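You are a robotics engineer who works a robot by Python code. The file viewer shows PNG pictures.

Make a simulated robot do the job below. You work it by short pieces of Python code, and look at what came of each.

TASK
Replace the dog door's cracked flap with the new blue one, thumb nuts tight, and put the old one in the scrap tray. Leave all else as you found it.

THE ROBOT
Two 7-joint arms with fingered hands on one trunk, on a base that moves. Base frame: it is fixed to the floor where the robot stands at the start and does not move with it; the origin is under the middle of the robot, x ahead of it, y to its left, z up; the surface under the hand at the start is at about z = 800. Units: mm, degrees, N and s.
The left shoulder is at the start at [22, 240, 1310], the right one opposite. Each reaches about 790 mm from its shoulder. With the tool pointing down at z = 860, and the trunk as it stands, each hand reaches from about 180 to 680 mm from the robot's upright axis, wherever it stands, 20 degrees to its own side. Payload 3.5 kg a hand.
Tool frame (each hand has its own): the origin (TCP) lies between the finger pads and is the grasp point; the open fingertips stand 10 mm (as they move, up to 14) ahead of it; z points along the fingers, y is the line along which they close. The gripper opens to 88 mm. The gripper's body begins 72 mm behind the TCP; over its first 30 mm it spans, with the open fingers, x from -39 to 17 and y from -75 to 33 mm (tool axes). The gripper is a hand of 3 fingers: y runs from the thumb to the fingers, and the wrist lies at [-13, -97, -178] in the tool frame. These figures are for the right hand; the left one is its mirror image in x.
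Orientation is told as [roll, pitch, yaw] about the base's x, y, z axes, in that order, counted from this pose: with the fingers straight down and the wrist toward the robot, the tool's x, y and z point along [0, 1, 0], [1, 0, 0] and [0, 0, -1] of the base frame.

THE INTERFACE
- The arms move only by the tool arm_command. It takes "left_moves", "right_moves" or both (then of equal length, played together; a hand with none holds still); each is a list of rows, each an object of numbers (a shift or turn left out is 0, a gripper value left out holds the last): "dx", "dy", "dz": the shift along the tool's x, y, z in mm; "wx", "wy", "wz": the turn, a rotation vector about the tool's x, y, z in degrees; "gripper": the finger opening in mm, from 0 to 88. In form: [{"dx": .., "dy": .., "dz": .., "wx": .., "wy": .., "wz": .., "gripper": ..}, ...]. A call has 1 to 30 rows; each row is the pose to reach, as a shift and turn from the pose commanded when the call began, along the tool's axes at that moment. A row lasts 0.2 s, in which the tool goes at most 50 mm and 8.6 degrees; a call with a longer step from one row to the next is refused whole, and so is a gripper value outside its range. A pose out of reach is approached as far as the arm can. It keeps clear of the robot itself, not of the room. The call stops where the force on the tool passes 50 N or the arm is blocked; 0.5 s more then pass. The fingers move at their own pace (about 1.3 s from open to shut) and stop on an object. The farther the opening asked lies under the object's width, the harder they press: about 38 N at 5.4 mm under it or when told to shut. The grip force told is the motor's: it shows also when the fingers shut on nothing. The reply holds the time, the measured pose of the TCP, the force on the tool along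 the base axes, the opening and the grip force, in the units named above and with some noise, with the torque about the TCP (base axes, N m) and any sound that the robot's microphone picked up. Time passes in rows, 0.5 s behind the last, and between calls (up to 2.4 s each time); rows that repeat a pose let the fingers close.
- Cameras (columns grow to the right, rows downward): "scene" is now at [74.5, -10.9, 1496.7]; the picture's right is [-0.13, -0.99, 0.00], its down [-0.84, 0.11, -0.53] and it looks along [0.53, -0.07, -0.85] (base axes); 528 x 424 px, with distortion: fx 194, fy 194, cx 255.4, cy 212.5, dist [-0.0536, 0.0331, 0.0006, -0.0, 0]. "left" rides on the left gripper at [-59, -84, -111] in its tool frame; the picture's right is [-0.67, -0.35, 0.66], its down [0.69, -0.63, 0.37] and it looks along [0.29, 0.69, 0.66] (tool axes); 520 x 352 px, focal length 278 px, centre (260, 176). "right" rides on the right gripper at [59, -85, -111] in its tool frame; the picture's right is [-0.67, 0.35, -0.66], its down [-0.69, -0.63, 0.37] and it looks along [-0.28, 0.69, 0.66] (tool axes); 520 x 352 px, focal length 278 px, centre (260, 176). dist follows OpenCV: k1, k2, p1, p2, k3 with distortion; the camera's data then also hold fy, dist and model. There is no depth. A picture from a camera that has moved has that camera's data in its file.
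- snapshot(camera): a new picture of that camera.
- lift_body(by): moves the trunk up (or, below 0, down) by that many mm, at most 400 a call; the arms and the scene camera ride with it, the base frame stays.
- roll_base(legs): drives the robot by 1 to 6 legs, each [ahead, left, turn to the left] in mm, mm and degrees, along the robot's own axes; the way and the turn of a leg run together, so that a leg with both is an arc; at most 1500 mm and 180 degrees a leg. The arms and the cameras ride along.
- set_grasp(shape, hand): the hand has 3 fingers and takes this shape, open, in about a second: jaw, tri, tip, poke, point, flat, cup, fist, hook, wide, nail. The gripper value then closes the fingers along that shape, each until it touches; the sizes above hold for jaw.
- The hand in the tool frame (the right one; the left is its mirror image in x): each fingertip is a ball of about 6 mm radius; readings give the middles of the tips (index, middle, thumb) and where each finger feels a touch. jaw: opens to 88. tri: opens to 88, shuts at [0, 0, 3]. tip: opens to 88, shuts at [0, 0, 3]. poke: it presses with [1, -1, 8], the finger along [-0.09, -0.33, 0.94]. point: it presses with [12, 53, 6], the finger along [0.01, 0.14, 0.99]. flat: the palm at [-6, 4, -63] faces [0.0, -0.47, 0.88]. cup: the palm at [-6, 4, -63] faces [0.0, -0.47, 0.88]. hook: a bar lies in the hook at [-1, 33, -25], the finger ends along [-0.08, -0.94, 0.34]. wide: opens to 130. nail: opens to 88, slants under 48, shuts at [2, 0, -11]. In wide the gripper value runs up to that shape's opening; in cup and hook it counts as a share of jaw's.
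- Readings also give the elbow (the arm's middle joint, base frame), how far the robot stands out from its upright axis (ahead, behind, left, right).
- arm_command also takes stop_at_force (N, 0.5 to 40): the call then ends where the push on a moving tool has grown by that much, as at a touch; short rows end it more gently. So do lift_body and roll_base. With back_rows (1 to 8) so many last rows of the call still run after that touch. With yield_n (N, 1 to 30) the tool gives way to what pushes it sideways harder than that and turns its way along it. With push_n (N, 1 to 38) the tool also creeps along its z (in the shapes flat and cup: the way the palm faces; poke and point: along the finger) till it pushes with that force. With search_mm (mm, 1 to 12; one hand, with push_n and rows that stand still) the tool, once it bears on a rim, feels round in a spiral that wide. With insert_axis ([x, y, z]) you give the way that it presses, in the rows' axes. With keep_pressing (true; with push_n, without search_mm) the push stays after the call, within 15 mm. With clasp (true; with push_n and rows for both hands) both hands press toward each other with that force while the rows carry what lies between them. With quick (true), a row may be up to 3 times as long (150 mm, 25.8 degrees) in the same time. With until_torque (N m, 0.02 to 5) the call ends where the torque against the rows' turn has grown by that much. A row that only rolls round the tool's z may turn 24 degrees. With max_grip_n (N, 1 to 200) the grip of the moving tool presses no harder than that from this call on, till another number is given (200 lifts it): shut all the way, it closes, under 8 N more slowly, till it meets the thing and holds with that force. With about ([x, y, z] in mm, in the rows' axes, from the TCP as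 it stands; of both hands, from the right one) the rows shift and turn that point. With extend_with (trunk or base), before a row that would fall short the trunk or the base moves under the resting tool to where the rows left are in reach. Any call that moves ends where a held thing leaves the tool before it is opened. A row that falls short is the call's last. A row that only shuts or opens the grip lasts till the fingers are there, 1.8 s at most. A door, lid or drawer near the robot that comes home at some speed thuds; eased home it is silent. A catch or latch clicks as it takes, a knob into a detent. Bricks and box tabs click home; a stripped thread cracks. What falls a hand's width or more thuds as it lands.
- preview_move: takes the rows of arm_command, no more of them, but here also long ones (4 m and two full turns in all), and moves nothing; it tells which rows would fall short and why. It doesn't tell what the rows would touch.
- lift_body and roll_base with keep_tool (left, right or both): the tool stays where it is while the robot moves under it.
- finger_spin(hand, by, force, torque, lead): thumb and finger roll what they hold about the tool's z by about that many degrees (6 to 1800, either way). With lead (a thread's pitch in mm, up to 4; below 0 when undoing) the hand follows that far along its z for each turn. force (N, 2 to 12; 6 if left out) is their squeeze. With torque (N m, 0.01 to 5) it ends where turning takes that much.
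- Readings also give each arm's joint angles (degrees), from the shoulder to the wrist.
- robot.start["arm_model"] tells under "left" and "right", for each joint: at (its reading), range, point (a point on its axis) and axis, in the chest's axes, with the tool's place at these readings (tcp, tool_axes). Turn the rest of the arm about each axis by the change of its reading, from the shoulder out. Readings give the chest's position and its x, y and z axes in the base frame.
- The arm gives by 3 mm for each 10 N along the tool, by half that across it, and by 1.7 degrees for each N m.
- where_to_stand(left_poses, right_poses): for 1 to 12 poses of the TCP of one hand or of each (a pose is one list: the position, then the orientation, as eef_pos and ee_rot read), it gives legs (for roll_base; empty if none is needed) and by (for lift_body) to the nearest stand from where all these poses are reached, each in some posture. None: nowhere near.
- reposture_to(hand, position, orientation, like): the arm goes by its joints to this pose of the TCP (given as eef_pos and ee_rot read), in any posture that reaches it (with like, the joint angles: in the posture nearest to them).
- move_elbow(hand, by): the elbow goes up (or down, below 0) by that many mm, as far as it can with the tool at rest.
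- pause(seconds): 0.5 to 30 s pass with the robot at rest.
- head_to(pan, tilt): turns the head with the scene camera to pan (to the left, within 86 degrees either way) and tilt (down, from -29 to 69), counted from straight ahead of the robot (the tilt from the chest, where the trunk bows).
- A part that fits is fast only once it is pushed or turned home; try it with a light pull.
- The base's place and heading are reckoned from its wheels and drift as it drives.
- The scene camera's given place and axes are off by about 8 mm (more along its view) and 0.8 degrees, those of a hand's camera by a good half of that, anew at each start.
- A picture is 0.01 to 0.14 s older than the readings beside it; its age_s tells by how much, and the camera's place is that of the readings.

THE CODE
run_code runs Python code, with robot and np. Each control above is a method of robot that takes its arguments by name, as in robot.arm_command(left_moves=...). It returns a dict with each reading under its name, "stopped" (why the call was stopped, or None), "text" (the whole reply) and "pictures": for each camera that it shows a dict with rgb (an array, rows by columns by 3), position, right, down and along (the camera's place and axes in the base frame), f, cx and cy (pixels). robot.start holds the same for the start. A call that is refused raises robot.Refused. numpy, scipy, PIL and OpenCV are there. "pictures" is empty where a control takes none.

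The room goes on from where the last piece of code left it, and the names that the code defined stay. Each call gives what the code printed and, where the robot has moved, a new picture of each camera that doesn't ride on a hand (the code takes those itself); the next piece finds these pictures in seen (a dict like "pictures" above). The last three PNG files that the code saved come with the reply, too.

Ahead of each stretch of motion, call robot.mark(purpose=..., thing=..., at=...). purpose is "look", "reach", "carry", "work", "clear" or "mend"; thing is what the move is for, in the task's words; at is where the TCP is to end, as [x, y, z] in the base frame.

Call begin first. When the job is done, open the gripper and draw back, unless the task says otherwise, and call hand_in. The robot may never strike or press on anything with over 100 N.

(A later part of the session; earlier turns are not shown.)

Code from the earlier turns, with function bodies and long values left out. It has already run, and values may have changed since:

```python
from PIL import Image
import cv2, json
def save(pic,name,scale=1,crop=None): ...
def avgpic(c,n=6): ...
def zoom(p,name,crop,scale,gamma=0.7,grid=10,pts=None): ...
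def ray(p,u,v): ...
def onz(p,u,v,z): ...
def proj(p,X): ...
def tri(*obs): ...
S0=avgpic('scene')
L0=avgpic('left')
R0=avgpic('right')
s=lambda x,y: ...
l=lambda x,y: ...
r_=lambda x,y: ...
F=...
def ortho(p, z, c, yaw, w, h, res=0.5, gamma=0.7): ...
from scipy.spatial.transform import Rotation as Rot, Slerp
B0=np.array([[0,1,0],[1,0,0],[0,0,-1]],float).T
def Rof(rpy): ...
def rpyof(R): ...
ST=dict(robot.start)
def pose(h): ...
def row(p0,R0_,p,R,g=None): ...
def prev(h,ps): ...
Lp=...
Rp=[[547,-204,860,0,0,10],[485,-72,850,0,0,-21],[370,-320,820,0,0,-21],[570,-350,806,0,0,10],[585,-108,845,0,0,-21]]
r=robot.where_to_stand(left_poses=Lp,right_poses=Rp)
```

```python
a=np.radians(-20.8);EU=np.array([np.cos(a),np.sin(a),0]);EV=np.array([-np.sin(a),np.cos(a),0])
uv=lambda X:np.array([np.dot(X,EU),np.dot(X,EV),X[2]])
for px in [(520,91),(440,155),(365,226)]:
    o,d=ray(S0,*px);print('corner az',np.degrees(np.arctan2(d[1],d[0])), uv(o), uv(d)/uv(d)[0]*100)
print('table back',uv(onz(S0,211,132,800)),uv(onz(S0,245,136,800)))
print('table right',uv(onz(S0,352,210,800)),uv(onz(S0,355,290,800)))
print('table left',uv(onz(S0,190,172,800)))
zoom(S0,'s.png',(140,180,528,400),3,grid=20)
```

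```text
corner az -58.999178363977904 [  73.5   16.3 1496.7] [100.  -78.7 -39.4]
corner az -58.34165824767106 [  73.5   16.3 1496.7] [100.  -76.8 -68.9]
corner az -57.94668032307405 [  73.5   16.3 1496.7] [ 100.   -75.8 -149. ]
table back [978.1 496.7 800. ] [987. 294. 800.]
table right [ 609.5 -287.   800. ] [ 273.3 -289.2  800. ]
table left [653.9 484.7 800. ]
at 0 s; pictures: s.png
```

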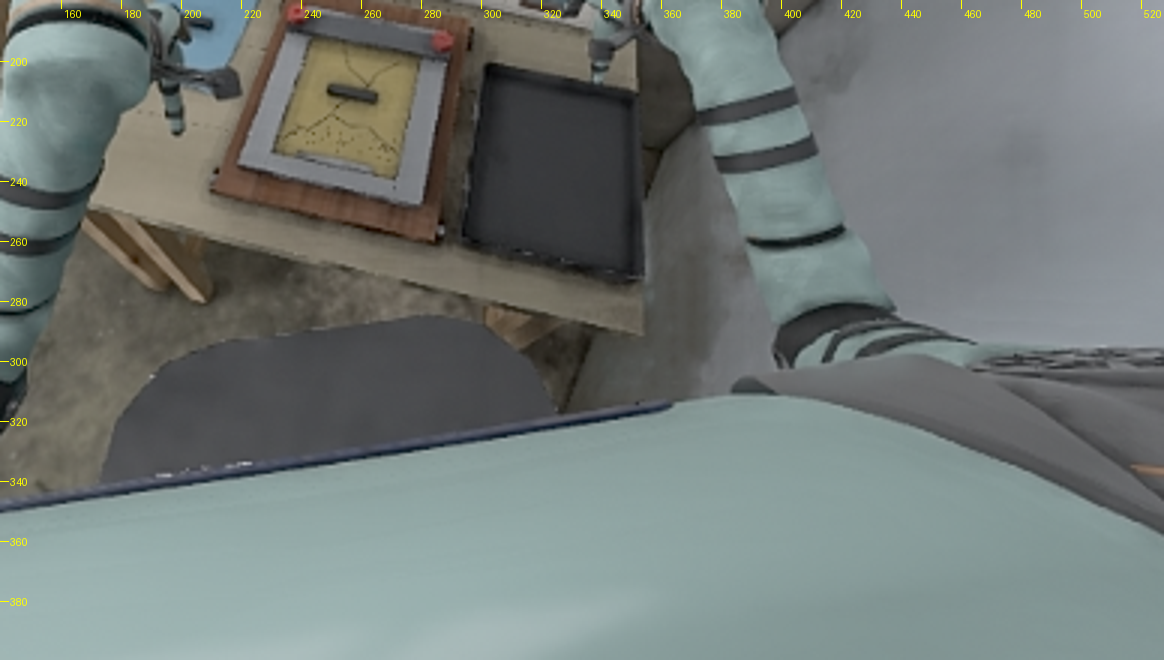

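```python
print(uv(onz(S0,328,318,0)),uv(onz(S0,356,243,0)))
def upd(r,show=None):
    global ST
    ST.update({k:v for k,v in r.items() if k!='pictures'})
    if r.get('stopped'): print('STOPPED:',r['stopped'])
    if show=='all': print(r['text'])
    elif show:
        keep=[ln for ln in r['text'].split('\n') if not any(ln.startswith(x) for x in ['trunk','robot x','stands','chest','head']) and 'joint angles' not in ln and 'elbow' not in ln.split(':')[0]]
        oth={'left':'right_','right':'left_','both':'zzz'}[show]
        print(' | '.join(ln for ln in keep if not ln.startswith(oth)))
    return r
robot.mark(purpose='reach',thing='thumb nuts',at=[621,-12,862])
r=upd(robot.roll_base(legs=[[0,0,-15]],keep_tool='right'),'all')
if not r['stopped']:
    r=upd(robot.lift_body(by=-130,keep_tool='right'),'all')
```

```text
[ 271.5 -452.2    0. ] [ 891.5 -659.5    0. ]
time_s: 2.6
left_eef_pos: [404.7, 10.2, 1056.8]
left_ee_rot: [0.1, 0.0, -14.1]
left_ft_force: [0.1, 0.3, -0.7]
left_wrist_torque: [-0.02, 0.0, -0.03]
left_opening: 87.4
left_gripper_force: 0.1
left_shape: jaw
left_fingertips: [[-5.4, 49.2, 2.5], [8.6, 49.9, 2.4], [0.1, -50.2, 1.1]]
left_joint angles: [21.1, 10.1, -25.8, 129.3, 54.8, -143.2, 88.9]
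left_elbow: [208.1, 229.2, 1036.7]
right_eef_pos: [453.4, -330.6, 964.7]
right_ee_rot: [0.0, 0.1, 0.9]
right_ft_force: [-1.0, 0.5, -0.4]
right_wrist_torque: [-0.04, 0.04, 0.0]
right_opening: 87.7
right_gripper_force: 0.1
right_shape: jaw
right_fingertips: [[5.0, 48.9, 2.0], [-8.4, 50.0, 2.8], [-0.4, -50.4, 0.4]]
right_joint angles: [23.9, 21.0, -11.2, 95.2, 49.7, -89.6, 31.9]
right_elbow: [81.9, -363.0, 1059.0]
trunk travel left (down, up): [-383.0, 72.0]
robot x, y, heading: [0.4, -0.8, -14.1]
stands out: [586.0, 248.0, 341.0, 400.0]
chest position: [-23.4, 5.4, 1309.2]
chest axes: [[0.9697, -0.2437, -0.0167], [0.2437, 0.9698, 0.0004], [0.0161, -0.0044, 0.9999]]
head pan, tilt: [-7.4, 56.9]
time_s: 5.2
left_eef_pos: [405.3, 11.0, 928.0]
left_ee_rot: [0.0, -0.1, -14.1]
left_ft_force: [-0.5, 0.1, 0.3]
left_wrist_torque: [0.02, 0.0, 0.0]
left_opening: 87.4
left_gripper_force: 0.2
left_shape: jaw
left_fingertips: [[-5.4, 49.2, 2.5], [8.6, 49.9, 2.4], [0.1, -50.2, 1.1]]
left_joint angles: [24.4, 11.9, -27.4, 135.5, 61.3, -152.3, 98.5]
left_elbow: [230.7, 230.5, 900.0]
right_eef_pos: [452.6, -329.8, 966.0]
right_ee_rot: [0.0, 0.0, 0.8]
right_ft_force: [0.4, -0.5, 0.4]
right_wrist_torque: [0.02, -0.01, 0.01]
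right_opening: 87.7
right_gripper_force: 0.1
right_shape: jaw
right_fingertips: [[5.0, 48.9, 2.0], [-8.4, 50.0, 2.8], [-0.4, -50.4, 0.4]]
right_joint angles: [36.7, 24.7, -3.6, 112.5, 71.9, -124.2, 54.2]
right_elbow: [142.9, -385.7, 956.2]
trunk travel left (down, up): [-253.0, 202.0]
robot x, y, heading: [0.4, -0.8, -14.1]
stands out: [586.0, 248.0, 349.0, 408.0]
chest position: [4.2, -1.8, 1178.3]
chest axes: [[0.9641, -0.2418, -0.1094], [0.2433, 0.9699, 0.0004], [0.106, -0.027, 0.994]]
head pan, tilt: [-7.4, 56.9]
at 5 s; pictures: scene
```

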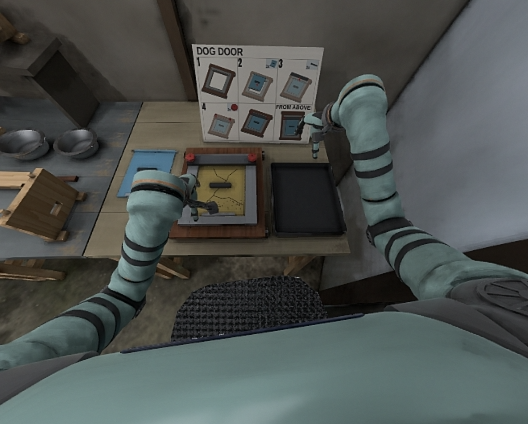

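```python
S1=avgpic('scene');L1=avgpic('left');R1=avgpic('right')
zoom(S1,'s.png',(105,130,355,260),5,grid=10)
zoom(L1,'l.png',(0,0,520,352),2.4,grid=20)
zoom(R1,'r.png',(0,0,520,352),2.4,grid=20)
def prev(h,ps):
    p0,Rr=pose(h)
    r=robot.preview_move(**{h+'_moves':[row(p0,Rr,q[:3],Rof(q[3:])) for q in ps]})
    print(h,ps[-1],r['text'].split('\n')[0])
for q in Lp+[[621,-12,860,0,0,10]]: prev('left',[q])
for q in Rp+[[547,-204,860,0,0,-50],[665,150,812,0,0,-23]]: prev('right',[q])
prev('left',[[370,-320,820,0,0,-21]])
```

```text
left [621, -12, 860, 0, 0, -50] every row is in reach
left [621, -12, 900, 0, 0, -50] every row is in reach
left [665, 150, 812, 0, 0, -23] every row is in reach
left [665, 150, 900, 0, 0, -23] every row is in reach
left [585, -108, 845, 0, 0, -21] every row is in reach
left [485, -72, 850, 0, 0, -21] every row is in reach
left [460, 220, 803, 0, 0, -21] every row is in reach
left [621, -12, 860, 0, 0, 10] every row is in reach
right [547, -204, 860, 0, 0, 10] every row is in reach
right [485, -72, 850, 0, 0, -21] every row is in reach
right [370, -320, 820, 0, 0, -21] every row is in reach
right [570, -350, 806, 0, 0, 10] every row is in reach
right [585, -108, 845, 0, 0, -21] every row is in reach
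right [547, -204, 860, 0, 0, -50] every row is in reach
right [665, 150, 812, 0, 0, -23] right hand would fall short: row 1 (row 1: the arm would meet the robot's body; short by 163.0 mm and 7.0 degrees; no clear posture reaches the last pose from here; it does with the base 141.0 mm ahead and 141.0 to the left and the trunk moved by -150.0; with extend_with the robot looks for a place from which the rows are in reach)
left [370, -320, 820, 0, 0, -21] every row is in reach
at 5 s; pictures: scene, s.png, l.png, r.png
```

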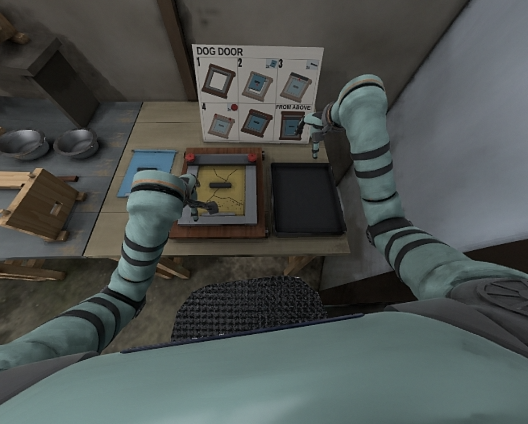

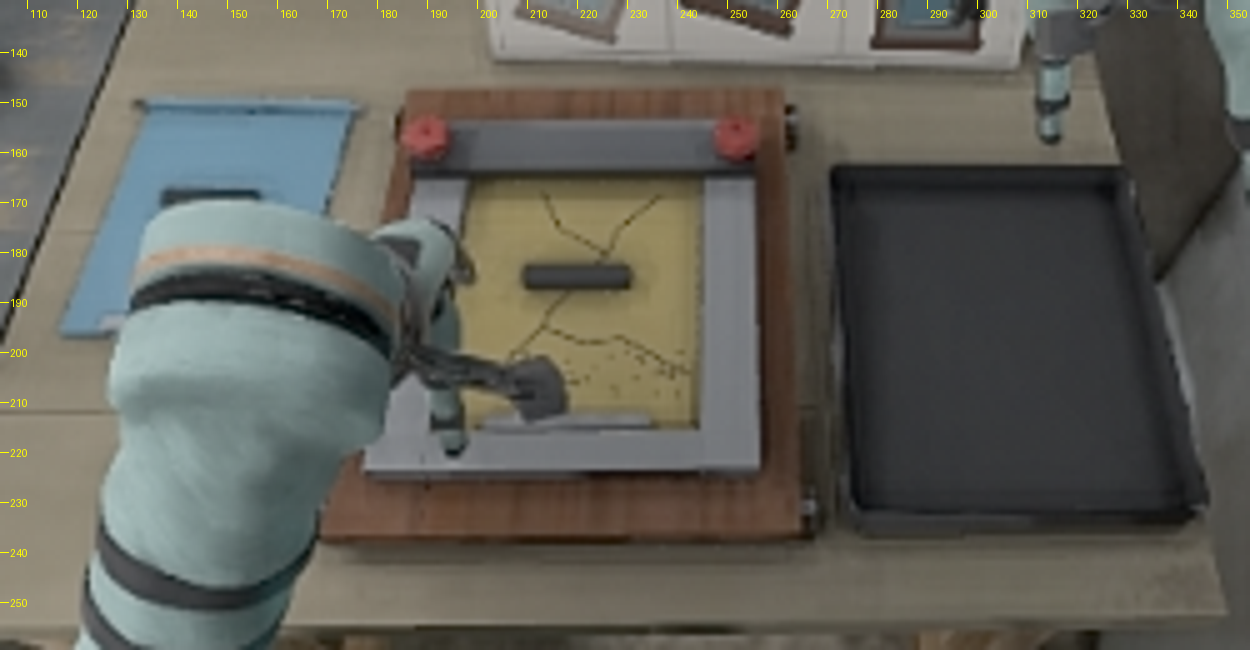

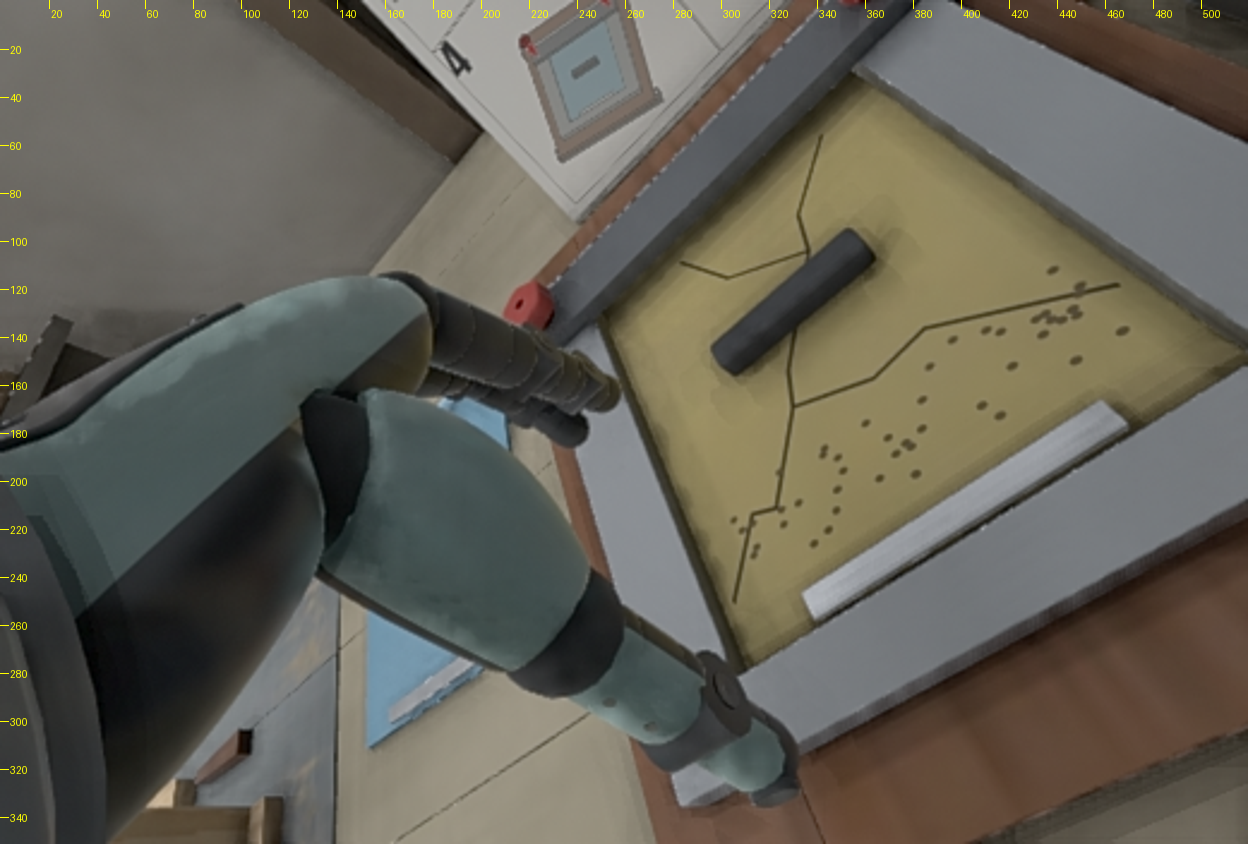

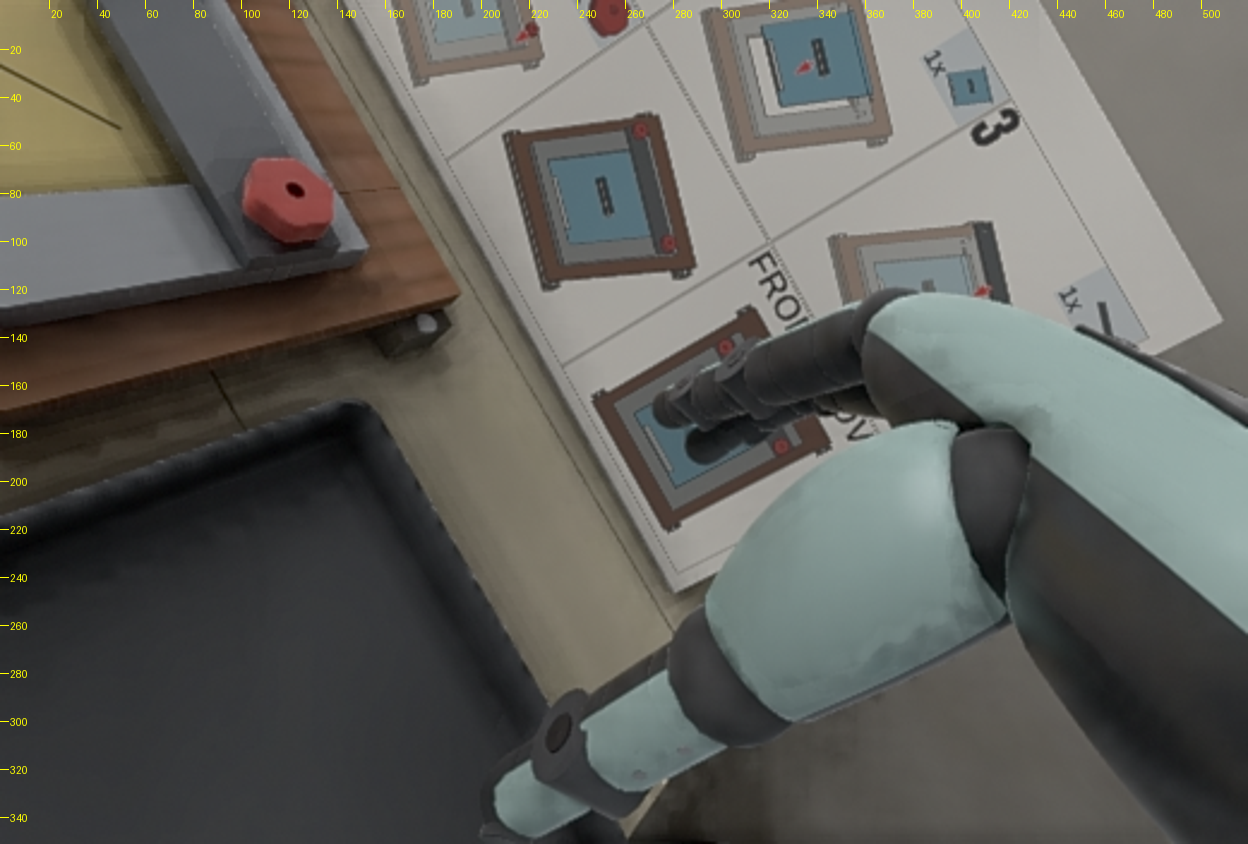

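```python
from scipy.optimize import least_squares
PICS={'S0':(S0,'S',0),'L0':(L0,'L',0),'R0':(R0,'R',0),'S1':(S1,'S',1),'L1':(L1,'L',1),'R1':(R1,'R',1)}
OBS=[]
def add(pn,crop,scale,d,sig=0.5):
    for k,(x,y) in d.items(): OBS.append((pn,k,crop[0]+x/scale-.5,crop[1]+y/scale-.5,sig))
add('S0',(185,160),7,{'Lnut':(379,170),'Rnut':(718,233),'crackR':(620,286),'crackY':(543,338),'crack2':(463,406),'frameNL':(240,523),'innerNL':(321,496),'woodFL':(361,112),'woodFR':(780,184),'innerFR':(668,276),'innerFL':(410,227),'frameNR':(669,618),'innerNR':(609,557),'woodNR':(700,702),'sheetL':(463,85)},0.6)
add('L0',(230,0),4,{'Lnut':(484,340),'crackR':(1057,153),'crackY':(1006,333),'crack2':(949,552),'frameNL':(722,1013),'innerNL':(830,877),'woodFL':(405,323),'woodNL':(695,1176),'innerFL':(595,380),'crackL':(756,313),'crackL2':(846,350),'crackR2':(995,274),'crackB':(818,794),'crackB2':(906,684),'crack3':(1100,533),'dotA':(1076,592),'dotB':(964,736),'dotC':(1089,666),'blueNL':(106,914),'blueNR':(417,796),'magL1':(939,794),'magL2':(957,829),'sheetL':(507,206)})
add('R0',(0,0),4,{'Rnut':(483,289),'crackR':(190,188),'woodFR':(762,467),'innerFR':(305,281),'frameFR':(606,390),'trayFL':(590,645)})
add('S1',(105,130),5,{'Lnut':(426,132),'Rnut':(737,133),'crackR':(661,196),'crackY':(608,252),'crack2':(545,327),'frameNL':(364,469),'frameNR':(760,469),'innerNR':(699,431),'innerFR':(703,178),'innerFL':(470,178),'woodFL':(407,89),'woodFR':(784,89),'woodNR':(801,537),'blueNL':(60,335),'sheetL':(492,60)},0.6)
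add('L1',(0,0),2.4,{'Lnut':(520,304),'crackR':(821,136),'crackY':(808,251),'crack2':(793,406),'crackL':(681,262),'crackL2':(727,277),'crackR2':(799,214),'crackB':(734,602),'crackB2':(777,508),'crack3':(875,377),'dotA':(866,423),'dotB':(814,544),'dotC':(880,478),'innerFR':(853,69),'innerFL':(597,322),'blueNL':(370,748),'magL1':(802,595),'magL2':(817,620),'sheetL':(580,222)})
add('R1',(0,0),2.4,{'Rnut':(295,190),'crackR':(121,128),'woodFR':(459,296),'innerFR':(191,185),'frameFR':(368,248),'trayFL':(358,402)})
PLANES=[['crackR','crackY','crack2','crackL','crackL2','crackR2','crackB','crackB2','crack3','dotA','dotB','dotC'],['frameNL','frameNR','innerNL','innerNR','innerFR','innerFL','frameFR'],['Lnut','Rnut'],['woodFL','woodFR','woodNL','woodNR']]
TOOLOBS=[]  # (pic, camera-frame nominal point, u,v,sig)
def corr(p,c,e=None):
    q=dict(p);M=np.array([p['right'],p['down'],p['along']]).T
    u_,_,vt=np.linalg.svd(M);M=u_@vt
    pos=np.array(p['position'])+M@c[:3];M=M@Rot.from_rotvec(c[3:],degrees=True).as_matrix()
    if e is not None:
        Z=Rot.from_euler('z',e[2],degrees=True).as_matrix();pos=Z@pos+[e[0],e[1],0];M=Z@M
    q['position']=pos;q['right'],q['down'],q['along']=M.T;return q
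FIXZ={}
def BA(verbose=True):
    global CAL,PT,EP,PE
    names=sorted({o[1] for o in OBS});pn=list(PICS)
    init=[]
    for n in names:
        if 'PT' in globals() and n in PT: init.append(PT[n]);continue
        o=[o for o in OBS if o[1]==n][0];init.append(onz(PICS[o[0]][0],o[2],o[3],840))
    x0=np.r_[np.zeros(18+3+6*len(pn)),np.ravel(init)];o0=21+6*len(pn)
    def un(x): return {k:x[6*i:6*i+6] for i,k in enumerate('SLR')},x[18:21],{k:x[21+6*i:27+6*i] for i,k in enumerate(pn)},{n:x[o0+3*i:o0+3+3*i] for i,n in enumerate(names)}
    def res(x):
        C,e,pe,X=un(x);pc={k:corr(p,C[c]+pe[k],e if ep==0 else None) for k,(p,c,ep) in PICS.items()}
        r=[(proj(pc[o[0]],X[o[1]])-o[2:4])/o[4] for o in OBS]
        for k,Xw,u,v,sg in TOOLOBS: r.append((proj(corr(PICS[k][0],C[PICS[k][1]]),Xw)-[u,v])/sg)
        r+= [C['S']/[4,4,7,.5,.5,.5],C['L']/[2.5,2.5,4,.3,.3,.3],C['R']/[2.5,2.5,4,.3,.3,.3],e/[2,2,.4]]
        r+= [pe[k]/[.3,.3,.3,.05,.05,.05] for k in pn]
        for pl in PLANES:
            z=np.array([X[n][2] for n in pl if n in X]); 
            if len(z): r.append((z-z.mean())/0.4)
        for n,(z,sg) in FIXZ.items():
            if n in X: r.append([(X[n][2]-z)/sg])
        r.append([(X[n][2]-830)/200 for n in names])
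        return np.concatenate([np.ravel(a) for a in r])
    sol=least_squares(res,x0,loss='soft_l1',f_scale=1.5,x_scale='jac')
    CAL,EP,PE,PT=un(sol.x)
    rr=res(sol.x)[:2*len(OBS)].reshape(-1,2)
    if verbose:
        print('rms',np.sqrt((rr**2).mean()),{k:np.round(v,2).tolist() for k,v in CAL.items()},np.round(EP,2).tolist())
        print('bad',[(o[0],o[1],np.round(q*o[4],1).tolist()) for o,q in zip(OBS,rr) if np.linalg.norm(q)>2.5])
    return PT
BA()
for k,v in PT.items(): print(k,v,uv(v))
def tipsw(h):
    p,R=pose(h);return [p+R@np.array(t) for t in ST[h+'_fingertips']]
zoom(L1,'l.png',(200,120,360,352),4.5,grid=20,pts=[proj(L1,t) for t in tipsw('left')])
zoom(R1,'r.png',(170,120,330,352),4.5,grid=20,pts=[proj(R1,t) for t in tipsw('right')])
```

```text
rms 0.480596137474983 {'S': [-2.65, -1.81, -9.56, -0.17, 0.34, 0.21], 'L': [0.66, -0.04, -1.7, -0.04, -0.2, 0.07], 'R': [-0.68, -0.03, 2.15, 0.01, -0.01, -0.05]} [-0.04, -0.47, 0.39]
bad []
Lnut [616.7  -9.5 872.2] [579.8 210.1 872.2]
Rnut [ 543.8 -203.1  872.3] [580.4   3.3 872.3]
blueNL [604.1 271.7 799.4] [468.3 468.5 799.4]
blueNR [521.6 117.1 830. ] [446.1 294.7 830. ]
crack2 [463.4 -40.7 837.9] [447.6 126.5 837.9]
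crack3 [442.2 -63.4 837.9] [435.9  97.7 837.9]
crackB [434.1  28.1 838. ] [395.9 180.5 838. ]
crackB2 [442.7  -7.3 838. ] [416.4 150.4 838. ]
crackL [568.9 -71.2 837.9] [557.1 135.5 837.9]
crackL2 [534.6 -73.8 837.9] [526.  120.9 837.9]
crackR [ 536.2 -146.1  838. ] [553.2  53.8 838. ]
crackR2 [ 519.6 -110.2  837.9] [524.9  81.5 837.9]
crackY [502.8 -96.8 837.9] [504.4  88.  837.9]
dotA [434.3 -48.5 837.9] [423.2 108.9 837.9]
dotB [423.   -5.6 838. ] [397.4 145.  838. ]
dotC [418.3 -35.6 837.9] [403.6 115.3 837.9]
frameFR [ 574.1 -226.7  843.5] [617.2  -8.1 843.5]
frameNL [402.2  85.1 843.5] [345.8 222.4 843.5]
frameNR [ 319.5 -132.1  843.5] [345.6 -10.  843.5]
innerFL [591.8 -25.  843.5] [562.1 186.8 843.5]
innerFR [ 535.6 -174.7  843.5] [562.7  26.9 843.5]
innerNL [413.2  41.8 843.5] [371.4 185.8 843.5]
innerNR [ 356.3 -107.3  843.5] [371.2  26.2 843.5]
magL1 [414.2   9.4 840.8] [383.9 155.9 840.8]
magL2 [406.1  12.6 838.6] [375.2 156.  838.6]
sheetL [747.4 -76.  797.2] [725.6 194.3 797.2]
trayFL [ 511.9 -269.7  848.9] [574.4 -70.4 848.9]
woodFL [701.1  -4.2 833.1] [656.9 245.1 833.1]
woodFR [ 603.8 -265.3  833. ] [658.6 -33.6 833. ]
woodNL [377.3 119.1 833.1] [310.4 245.3 833.1]
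woodNR [ 275.8 -140.5  833.1] [307.7 -33.4 833.1]
at 5 s; pictures: l.png, r.png
```

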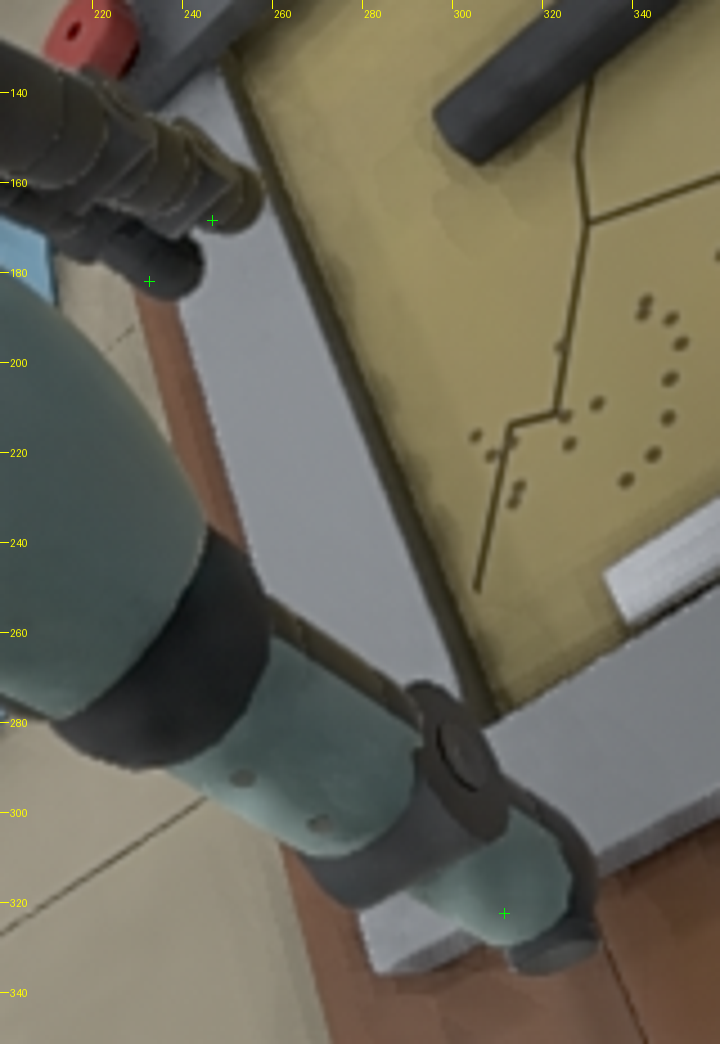

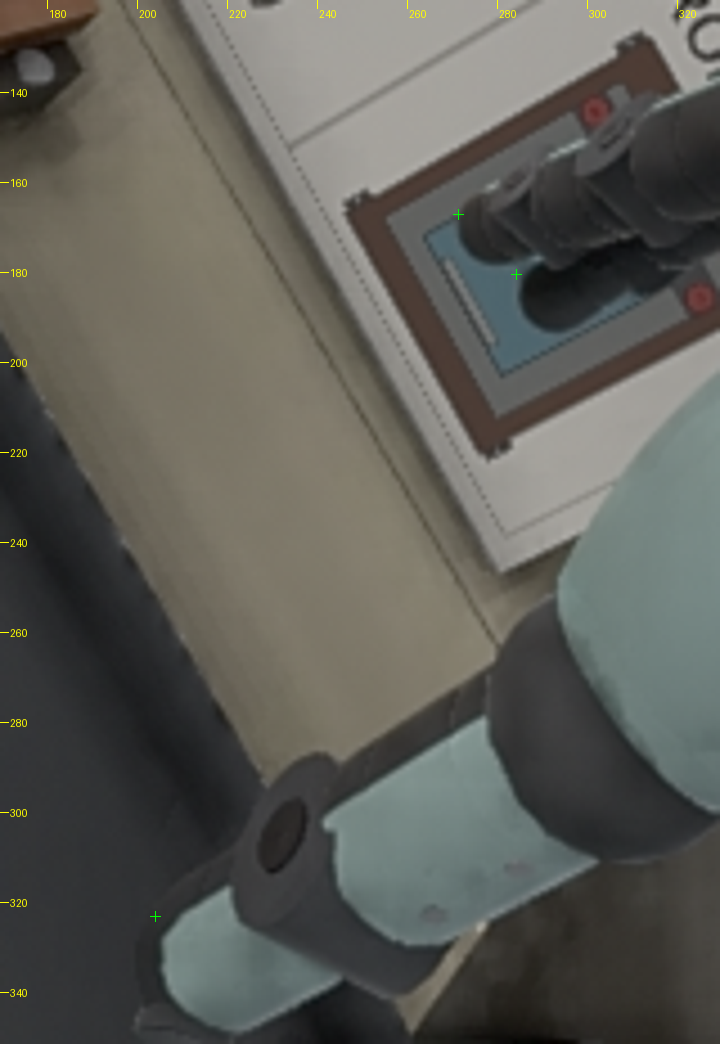

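```python
def camrel(p,h,t):
    return pose(h)[0]+pose(h)[1]@np.array(t)
CAMT={'left':np.array([-59,-84,-111.]),'right':np.array([59,-85,-111.])}
# camera mount in tool frame, averaged from readings
def mount(p,h):
    P_,R_=pose(h);M=np.array([p['right'],p['down'],p['along']]).T
    return R_.T@(p['position']-P_),R_.T@M
print(mount(L1,'left'),mount(R1,'right'))
for pn,h,cr,pp in [('L1','left',(200,120),[(228,199),(168,265),(522,895)]),('R1','right',(170,120),[(495,227),(556,295),(215,960)])]:
    for t,(x,y),sg in zip(tipsw(h),pp,[1,1,2]): TOOLOBS.append((pn,t,cr[0]+x/4.5-.5,cr[1]+y/4.5-.5,sg))
BA()
for k in ['Lnut','Rnut','crackY','frameNL','frameFR','innerFL','innerFR','innerNL','innerNR','woodFL','woodFR','woodNL','blueNL','sheetL']: print(k,PT[k],uv(PT[k]))
def cp(pn):
    p,c,ep=PICS[pn];return corr(p,CAL[c]+PE.get(pn,0),EP if ep==0 else None)
ims=[ortho(cp(pn),PT[k][2],PT[k],-20.8,80,80,0.2) for pn,k in [('L0','Lnut'),('L1','Lnut'),('R1','Rnut')]]
Image.fromarray(np.hstack(ims)).save('n.png')
```

```text
(array([ -60.5,  -84.2, -111.6]), array([[-0.7,  0.7,  0.3],
       [-0.4, -0.6,  0.7],
       [ 0.7,  0.4,  0.7]])) (array([  57.5,  -83.3, -110.9]), array([[-0.7, -0.7, -0.3],
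       [ 0.4, -0.6,  0.7],
       [-0.7,  0.4,  0.7]]))
rms 0.49420910496281034 {'S': [-4.59, -1.5, -8.48, -0.2, 0.19, 0.16], 'L': [-1.39, 2.03, -0.33, -0.18, -0.25, 0.04], 'R': [-5.27, -1.95, 2.86, 0.17, 0.01, 0.25]} [0.43, -0.4, 0.36]
bad [('L1', 'innerFR', [1.4, 0.1])]
Lnut [617.1  -5.6 871.7] [578.9 213.9 871.7]
Rnut [ 543.7 -198.9  871.8] [578.9   7.1 871.8]
crackY [503.4 -92.9 837.7] [503.6  91.9 837.7]
frameNL [402.7  88.6 843.2] [345.  225.8 843.2]
frameFR [ 573.9 -222.4  843.2] [615.5  -4.1 843.2]
innerFL [592.2 -21.  843.2] [561.1 190.6 843.2]
innerFR [ 535.9 -170.6  843.2] [561.5  30.9 843.2]
innerNL [413.7  45.3 843.2] [370.7 189.3 843.2]
innerNR [ 356.9 -103.7  843.2] [370.5  29.8 843.2]
woodFL [701.4  -0.1 832.7] [655.7 249.  832.7]
woodFR [ 603.5 -260.7  832.7] [656.7 -29.4 832.7]
woodNL [377.7 122.6 832.7] [309.6 248.7 832.7]
blueNL [604.  275.4 799.3] [466.8 471.9 799.3]
sheetL [747.5 -71.7 796.8] [724.3 198.5 796.8]
at 5 s; pictures: n.png
```

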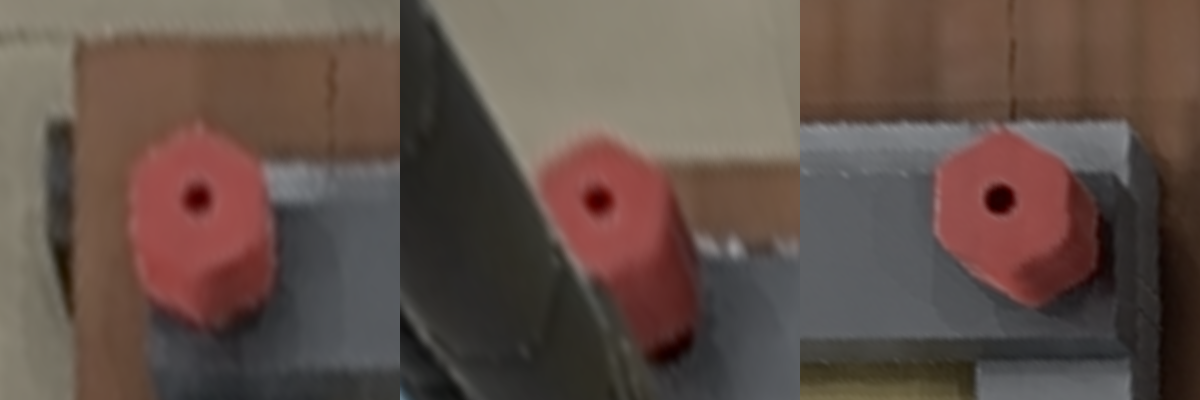

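```python
from scipy.interpolate import PchipInterpolator
def mkpath(h,wps,g=None):
    p0,R0_=pose(h)
    Ps=[p0]+[np.array(w[:3],float) for w in wps]
    Rs=[R0_]+[Rof(w[3:6]) if len(w)>=6 else Rof([0,0,w[3]]) for w in wps]
    W=np.array([Rot.from_matrix(R0_.T@R).as_rotvec(degrees=True) for R in Rs]);Ps=np.array(Ps)
    seg=np.maximum(np.maximum(np.linalg.norm(np.diff(Ps,axis=0),axis=1),np.linalg.norm(np.diff(W,axis=0),axis=1)*5.8),1e-3)
    s_=np.r_[0,np.cumsum(seg)];f=PchipInterpolator(s_/s_[-1],np.c_[Ps,W],axis=0)
    g0=ST[h+'_opening']
    def rows(n,ease=True):
        out=[]
        for i in range(1,n+1):
            t=i/n; tt=(0.35*t+0.65*(1-np.cos(np.pi*t))/2) if ease else t
            q=f(min(tt,1));d=R0_.T@(q[:3]-p0)
            r=dict(zip(['dx','dy','dz','wx','wy','wz'],map(float,np.r_[d,q[3:]])))
            if g is not None: r['gripper']=float(g)
            out.append(r)
        return out
    return s_[-1],rows
def okrows(rs):
    A=np.array([[0]*6]+[[r[k] for k in ['dx','dy','dz','wx','wy','wz']] for r in rs]);D=np.diff(A,axis=0)
    return np.linalg.norm(D[:,:3],axis=1).max()<49 and np.linalg.norm(D[:,3:],axis=1).max()<8.4
def go(left=None,right=None,gl=None,gr=None,step=32,n=None,hold=0,show=True,dry=False,ease=True,**kw):
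    pl={}
    if left is not None: pl['left']=mkpath('left',left,gl)
    if right is not None: pl['right']=mkpath('right',right,gr)
    N=n or max(2,int(np.ceil(max(v[0] for v in pl.values())/step)))
    while not all(okrows(v[1](N,ease)) for v in pl.values()): N+=1
    mv={h+'_moves':v[1](N,ease) for h,v in pl.items()}
    for k in mv: mv[k]+=[mv[k][-1]]*hold
    if dry: print(N,robot.preview_move(**mv)['text']);return
    r=robot.arm_command(**mv,**kw)
    return upd(r,('both' if len(pl)==2 else list(pl)[0]) if show else None)
def toolpic(h,name,ep=1,n=5):
    p=avgpic(h,n);PICS[name]=(p,h[0].upper() if h!='scene' else 'S',ep);return p
NL=PT['Lnut'].copy();NR=PT['Rnut'].copy()
go(left=[[NL[0],NL[1],905,-50.8]],right=[[NR[0],NR[1],905,9.2]],dry=True)
robot.mark(purpose='reach',thing='thumb nuts',at=[float(NL[0]),float(NL[1]),869])
upd(robot.set_grasp(shape='tip',hand='left'));upd(robot.set_grasp(shape='tip',hand='right'))
r=go(left=[[520,5,935,-34],[NL[0],NL[1],905,-50.8]],right=[[NR[0],NR[1],905,9.2]],gl=48,gr=48)
print(r['left_elbow'],r['right_elbow'])
L2=toolpic('left','L2');R2=toolpic('right','R2')
zoom(L2,'l.png',(0,0,520,352),2.4,grid=20,pts=[proj(cp('L2'),t) for t in tipsw('left')+[NL]])
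zoom(R2,'r.png',(0,0,520,352),2.4,grid=20,pts=[proj(cp('R2'),t) for t in tipsw('right')+[NR]])
```

```text
7 every row is in reach
left fingertips at the last pose, as now bent (base frame): [[643.0, -47.0, 903.0], [654.0, -38.0, 902.0], [584.0, 33.0, 904.0]]
right fingertips at the last pose, as now bent (base frame): [[591.0, -185.0, 903.0], [594.0, -199.0, 902.0], [494.0, -206.0, 904.0]]
time_s: 9.7 | left_eef_pos: [615.8, -6.0, 905.1] | left_ee_rot: [-0.2, 0.0, -50.9] | left_ft_force: [-0.4, -0.4, -0.9] | left_wrist_torque: [0.01, 0.01, 0.02] | left_opening: 46.8 | left_gripper_force: 0.1 | left_shape: tip | left_fingertips: [[0.6, 30.5, 3.2], [7.9, -3.4, -38.3], [-0.2, -31.2, 2.5]] | right_eef_pos: [543.4, -197.6, 907.1] | right_ee_rot: [0.1, 0.1, 9.3] | right_ft_force: [-0.7, -0.1, 0.3] | right_wrist_torque: [-0.02, -0.03, -0.01] | right_opening: 49.2 | right_gripper_force: 0.1 | right_shape: tip | right_fingertips: [[0.6, 29.3, 2.9], [-7.8, -3.0, -40.2], [-0.2, -31.2, 2.8]] | left joints allow a turn about the tool's z of: [70.0, -140.0] | right joints allow a turn about the tool's z of: [70.0, -100.0]
[348.4, 248.1, 989.2] [198.3, -316.9, 966.5]
at 10 s; pictures: scene, l.png, r.png
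```

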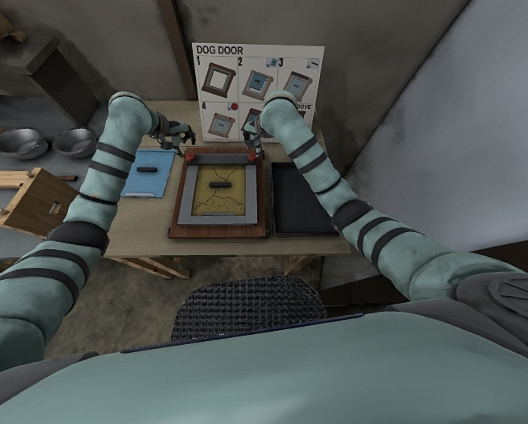

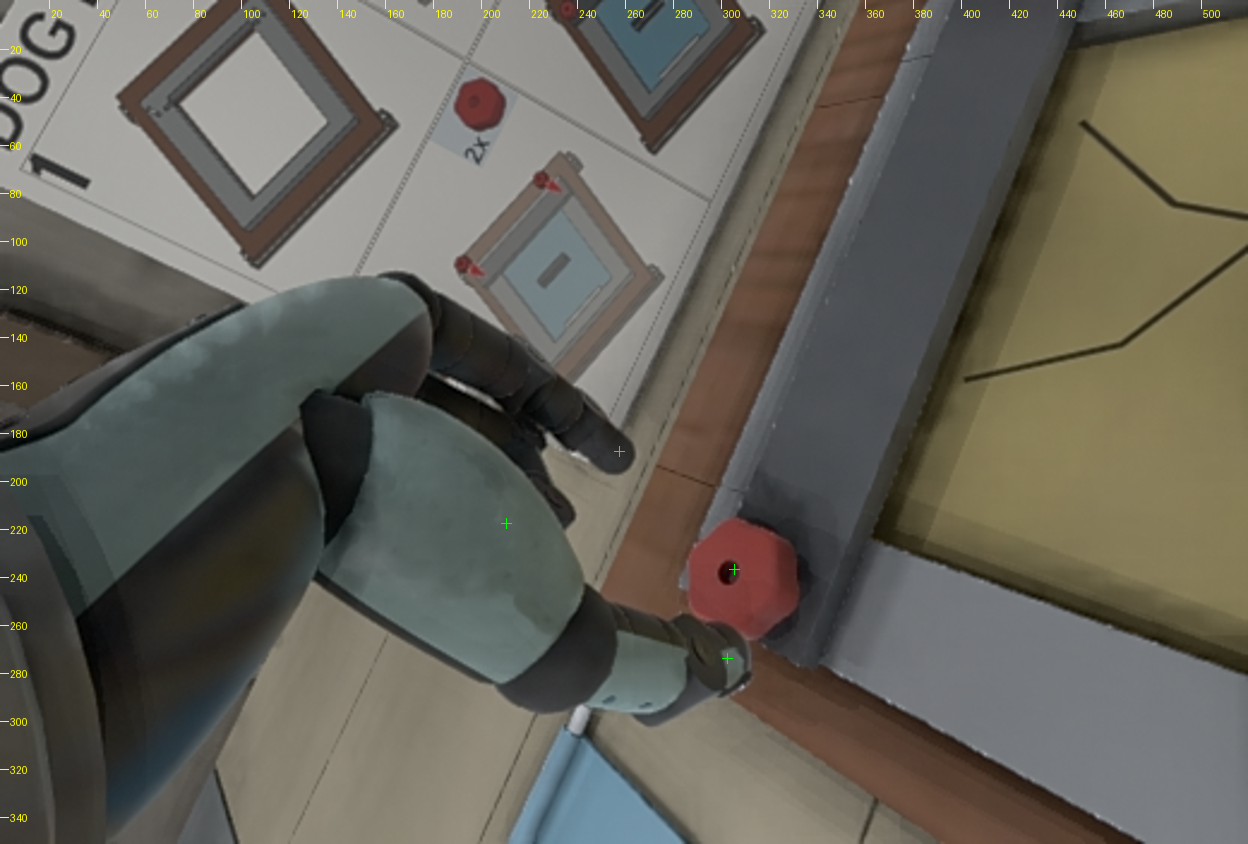

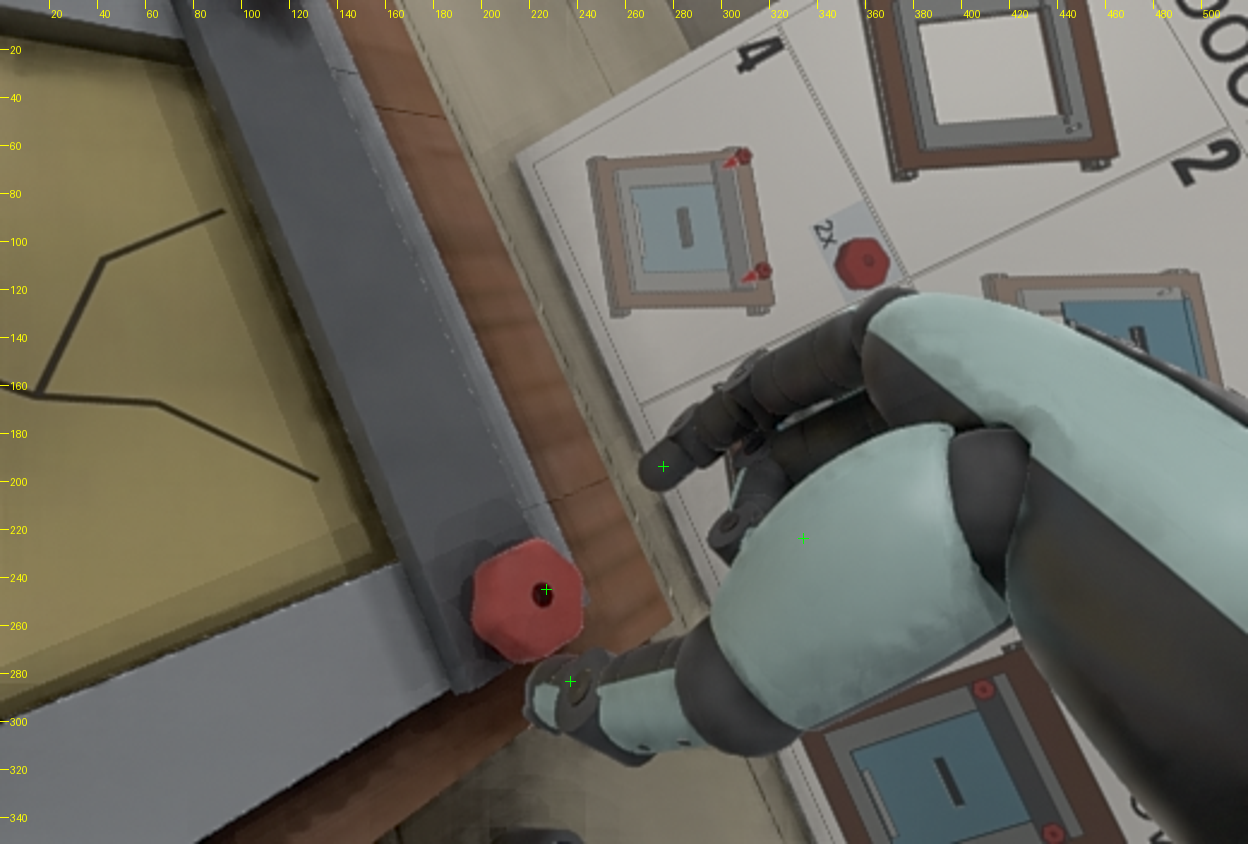

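```python
add('L2',(0,0),2.4,{'Lnut':(728,572),'crackR':(1081,122),'crackR2':(1174,203),'crackL':(964,380),'crackL2':(1123,344),'innerFL':(872,538),'woodSeamL':(655,465),'frameSeamL':(714,487),'woodSeamR':(816,107),'frameSeamR':(901,62)})
add('R2',(0,0),2.4,{'Rnut':(542,594),'crackR':(318,480),'crackR2':(160,403),'crackY':(39,396),'crackL':(225,211),'crackL2':(103,260),'innerFR':(399,562),'innerFL':(186,40),'woodFR':(672,621),'woodSeamL':(447,118),'woodSeamR':(606,480),'sheetL':(515,158)})
PLANES[3]+=['woodSeamL','woodSeamR'];PLANES[1]+=['frameSeamL','frameSeamR']
TOOLOBS.append(('L2',tipsw('left')[0],615/2.4-.5,454/2.4-.5,1))
TOOLOBS.append(('R2',tipsw('right')[0],659/2.4-.5,471/2.4-.5,1))
BA()
for k in ['Lnut','Rnut','crackY','frameNL','frameFR','innerFL','innerFR','innerNL','innerNR','woodFL','woodFR','woodNL','blueNL','sheetL']: print(k,PT[k],uv(PT[k]))
def hexpts(c,z,r=15,a0=-20.8): return [np.array([c[0]+r*np.cos(np.radians(a0+60*i)),c[1]+r*np.sin(np.radians(a0+60*i)),z]) for i in range(6)]
c=PT['Rnut'];zoom(R2,'r.png',(160,200,290,310),8,grid=10,pts=[proj(cp('R2'),t) for t in hexpts(c,c[2])+hexpts(c,c[2]-12)])
zoom(R1,'r1.png',(70,50,170,130),10,grid=10,pts=[proj(cp('R1'),t) for t in hexpts(c,c[2])+hexpts(c,c[2]-12)])
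c=PT['Lnut'];zoom(L2,'l.png',(250,190,380,300),8,grid=10,pts=[proj(cp('L2'),t) for t in hexpts(c,c[2])+hexpts(c,c[2]-12)])
```

```text
rms 0.6256431277324815 {'S': [-2.96, -1.44, -9.71, -0.15, 0.13, -0.04], 'L': [-0.43, 1.57, -1.4, -0.25, -0.37, -0.18], 'R': [-4.3, -2.15, 5.29, 0.21, -0.06, 0.2]} [-0.37, -0.38, 0.41]
bad [('L1', 'innerFR', [2.2, -0.9]), ('L1', 'sheetL', [-1.5, -0.8])]
Lnut [617.5  -5.2 871.8] [579.1 214.4 871.8]
Rnut [ 544.2 -199.6  871.9] [579.6   6.6 871.9]
crackY [503.3 -93.4 838. ] [503.7  91.4 838. ]
frameNL [401.2  87.8 844.4] [343.9 224.6 844.4]
frameFR [ 573.4 -223.1  844.4] [615.3  -4.9 844.4]
innerFL [591.4 -20.7 844.7] [560.2 190.7 844.7]
innerFR [ 535.6 -171.8  844.2] [561.8  29.6 844.2]
innerNL [412.4  44.7 844.4] [369.7 188.2 844.4]
innerNR [ 356.3 -104.5  844.4] [370.2  28.8 844.4]
woodFL [703.6   0.4 831.1] [657.6 250.2 831.1]
woodFR [ 605.8 -260.9  831.1] [659.  -28.8 831.1]
woodNL [376.8 122.1 831. ] [308.8 248.  831. ]
blueNL [602.3 275.9 799.5] [465.1 471.8 799.5]
sheetL [741.1 -69.1 803.7] [717.3 198.5 803.7]
at 10 s; pictures: r.png, r1.png, l.png
```

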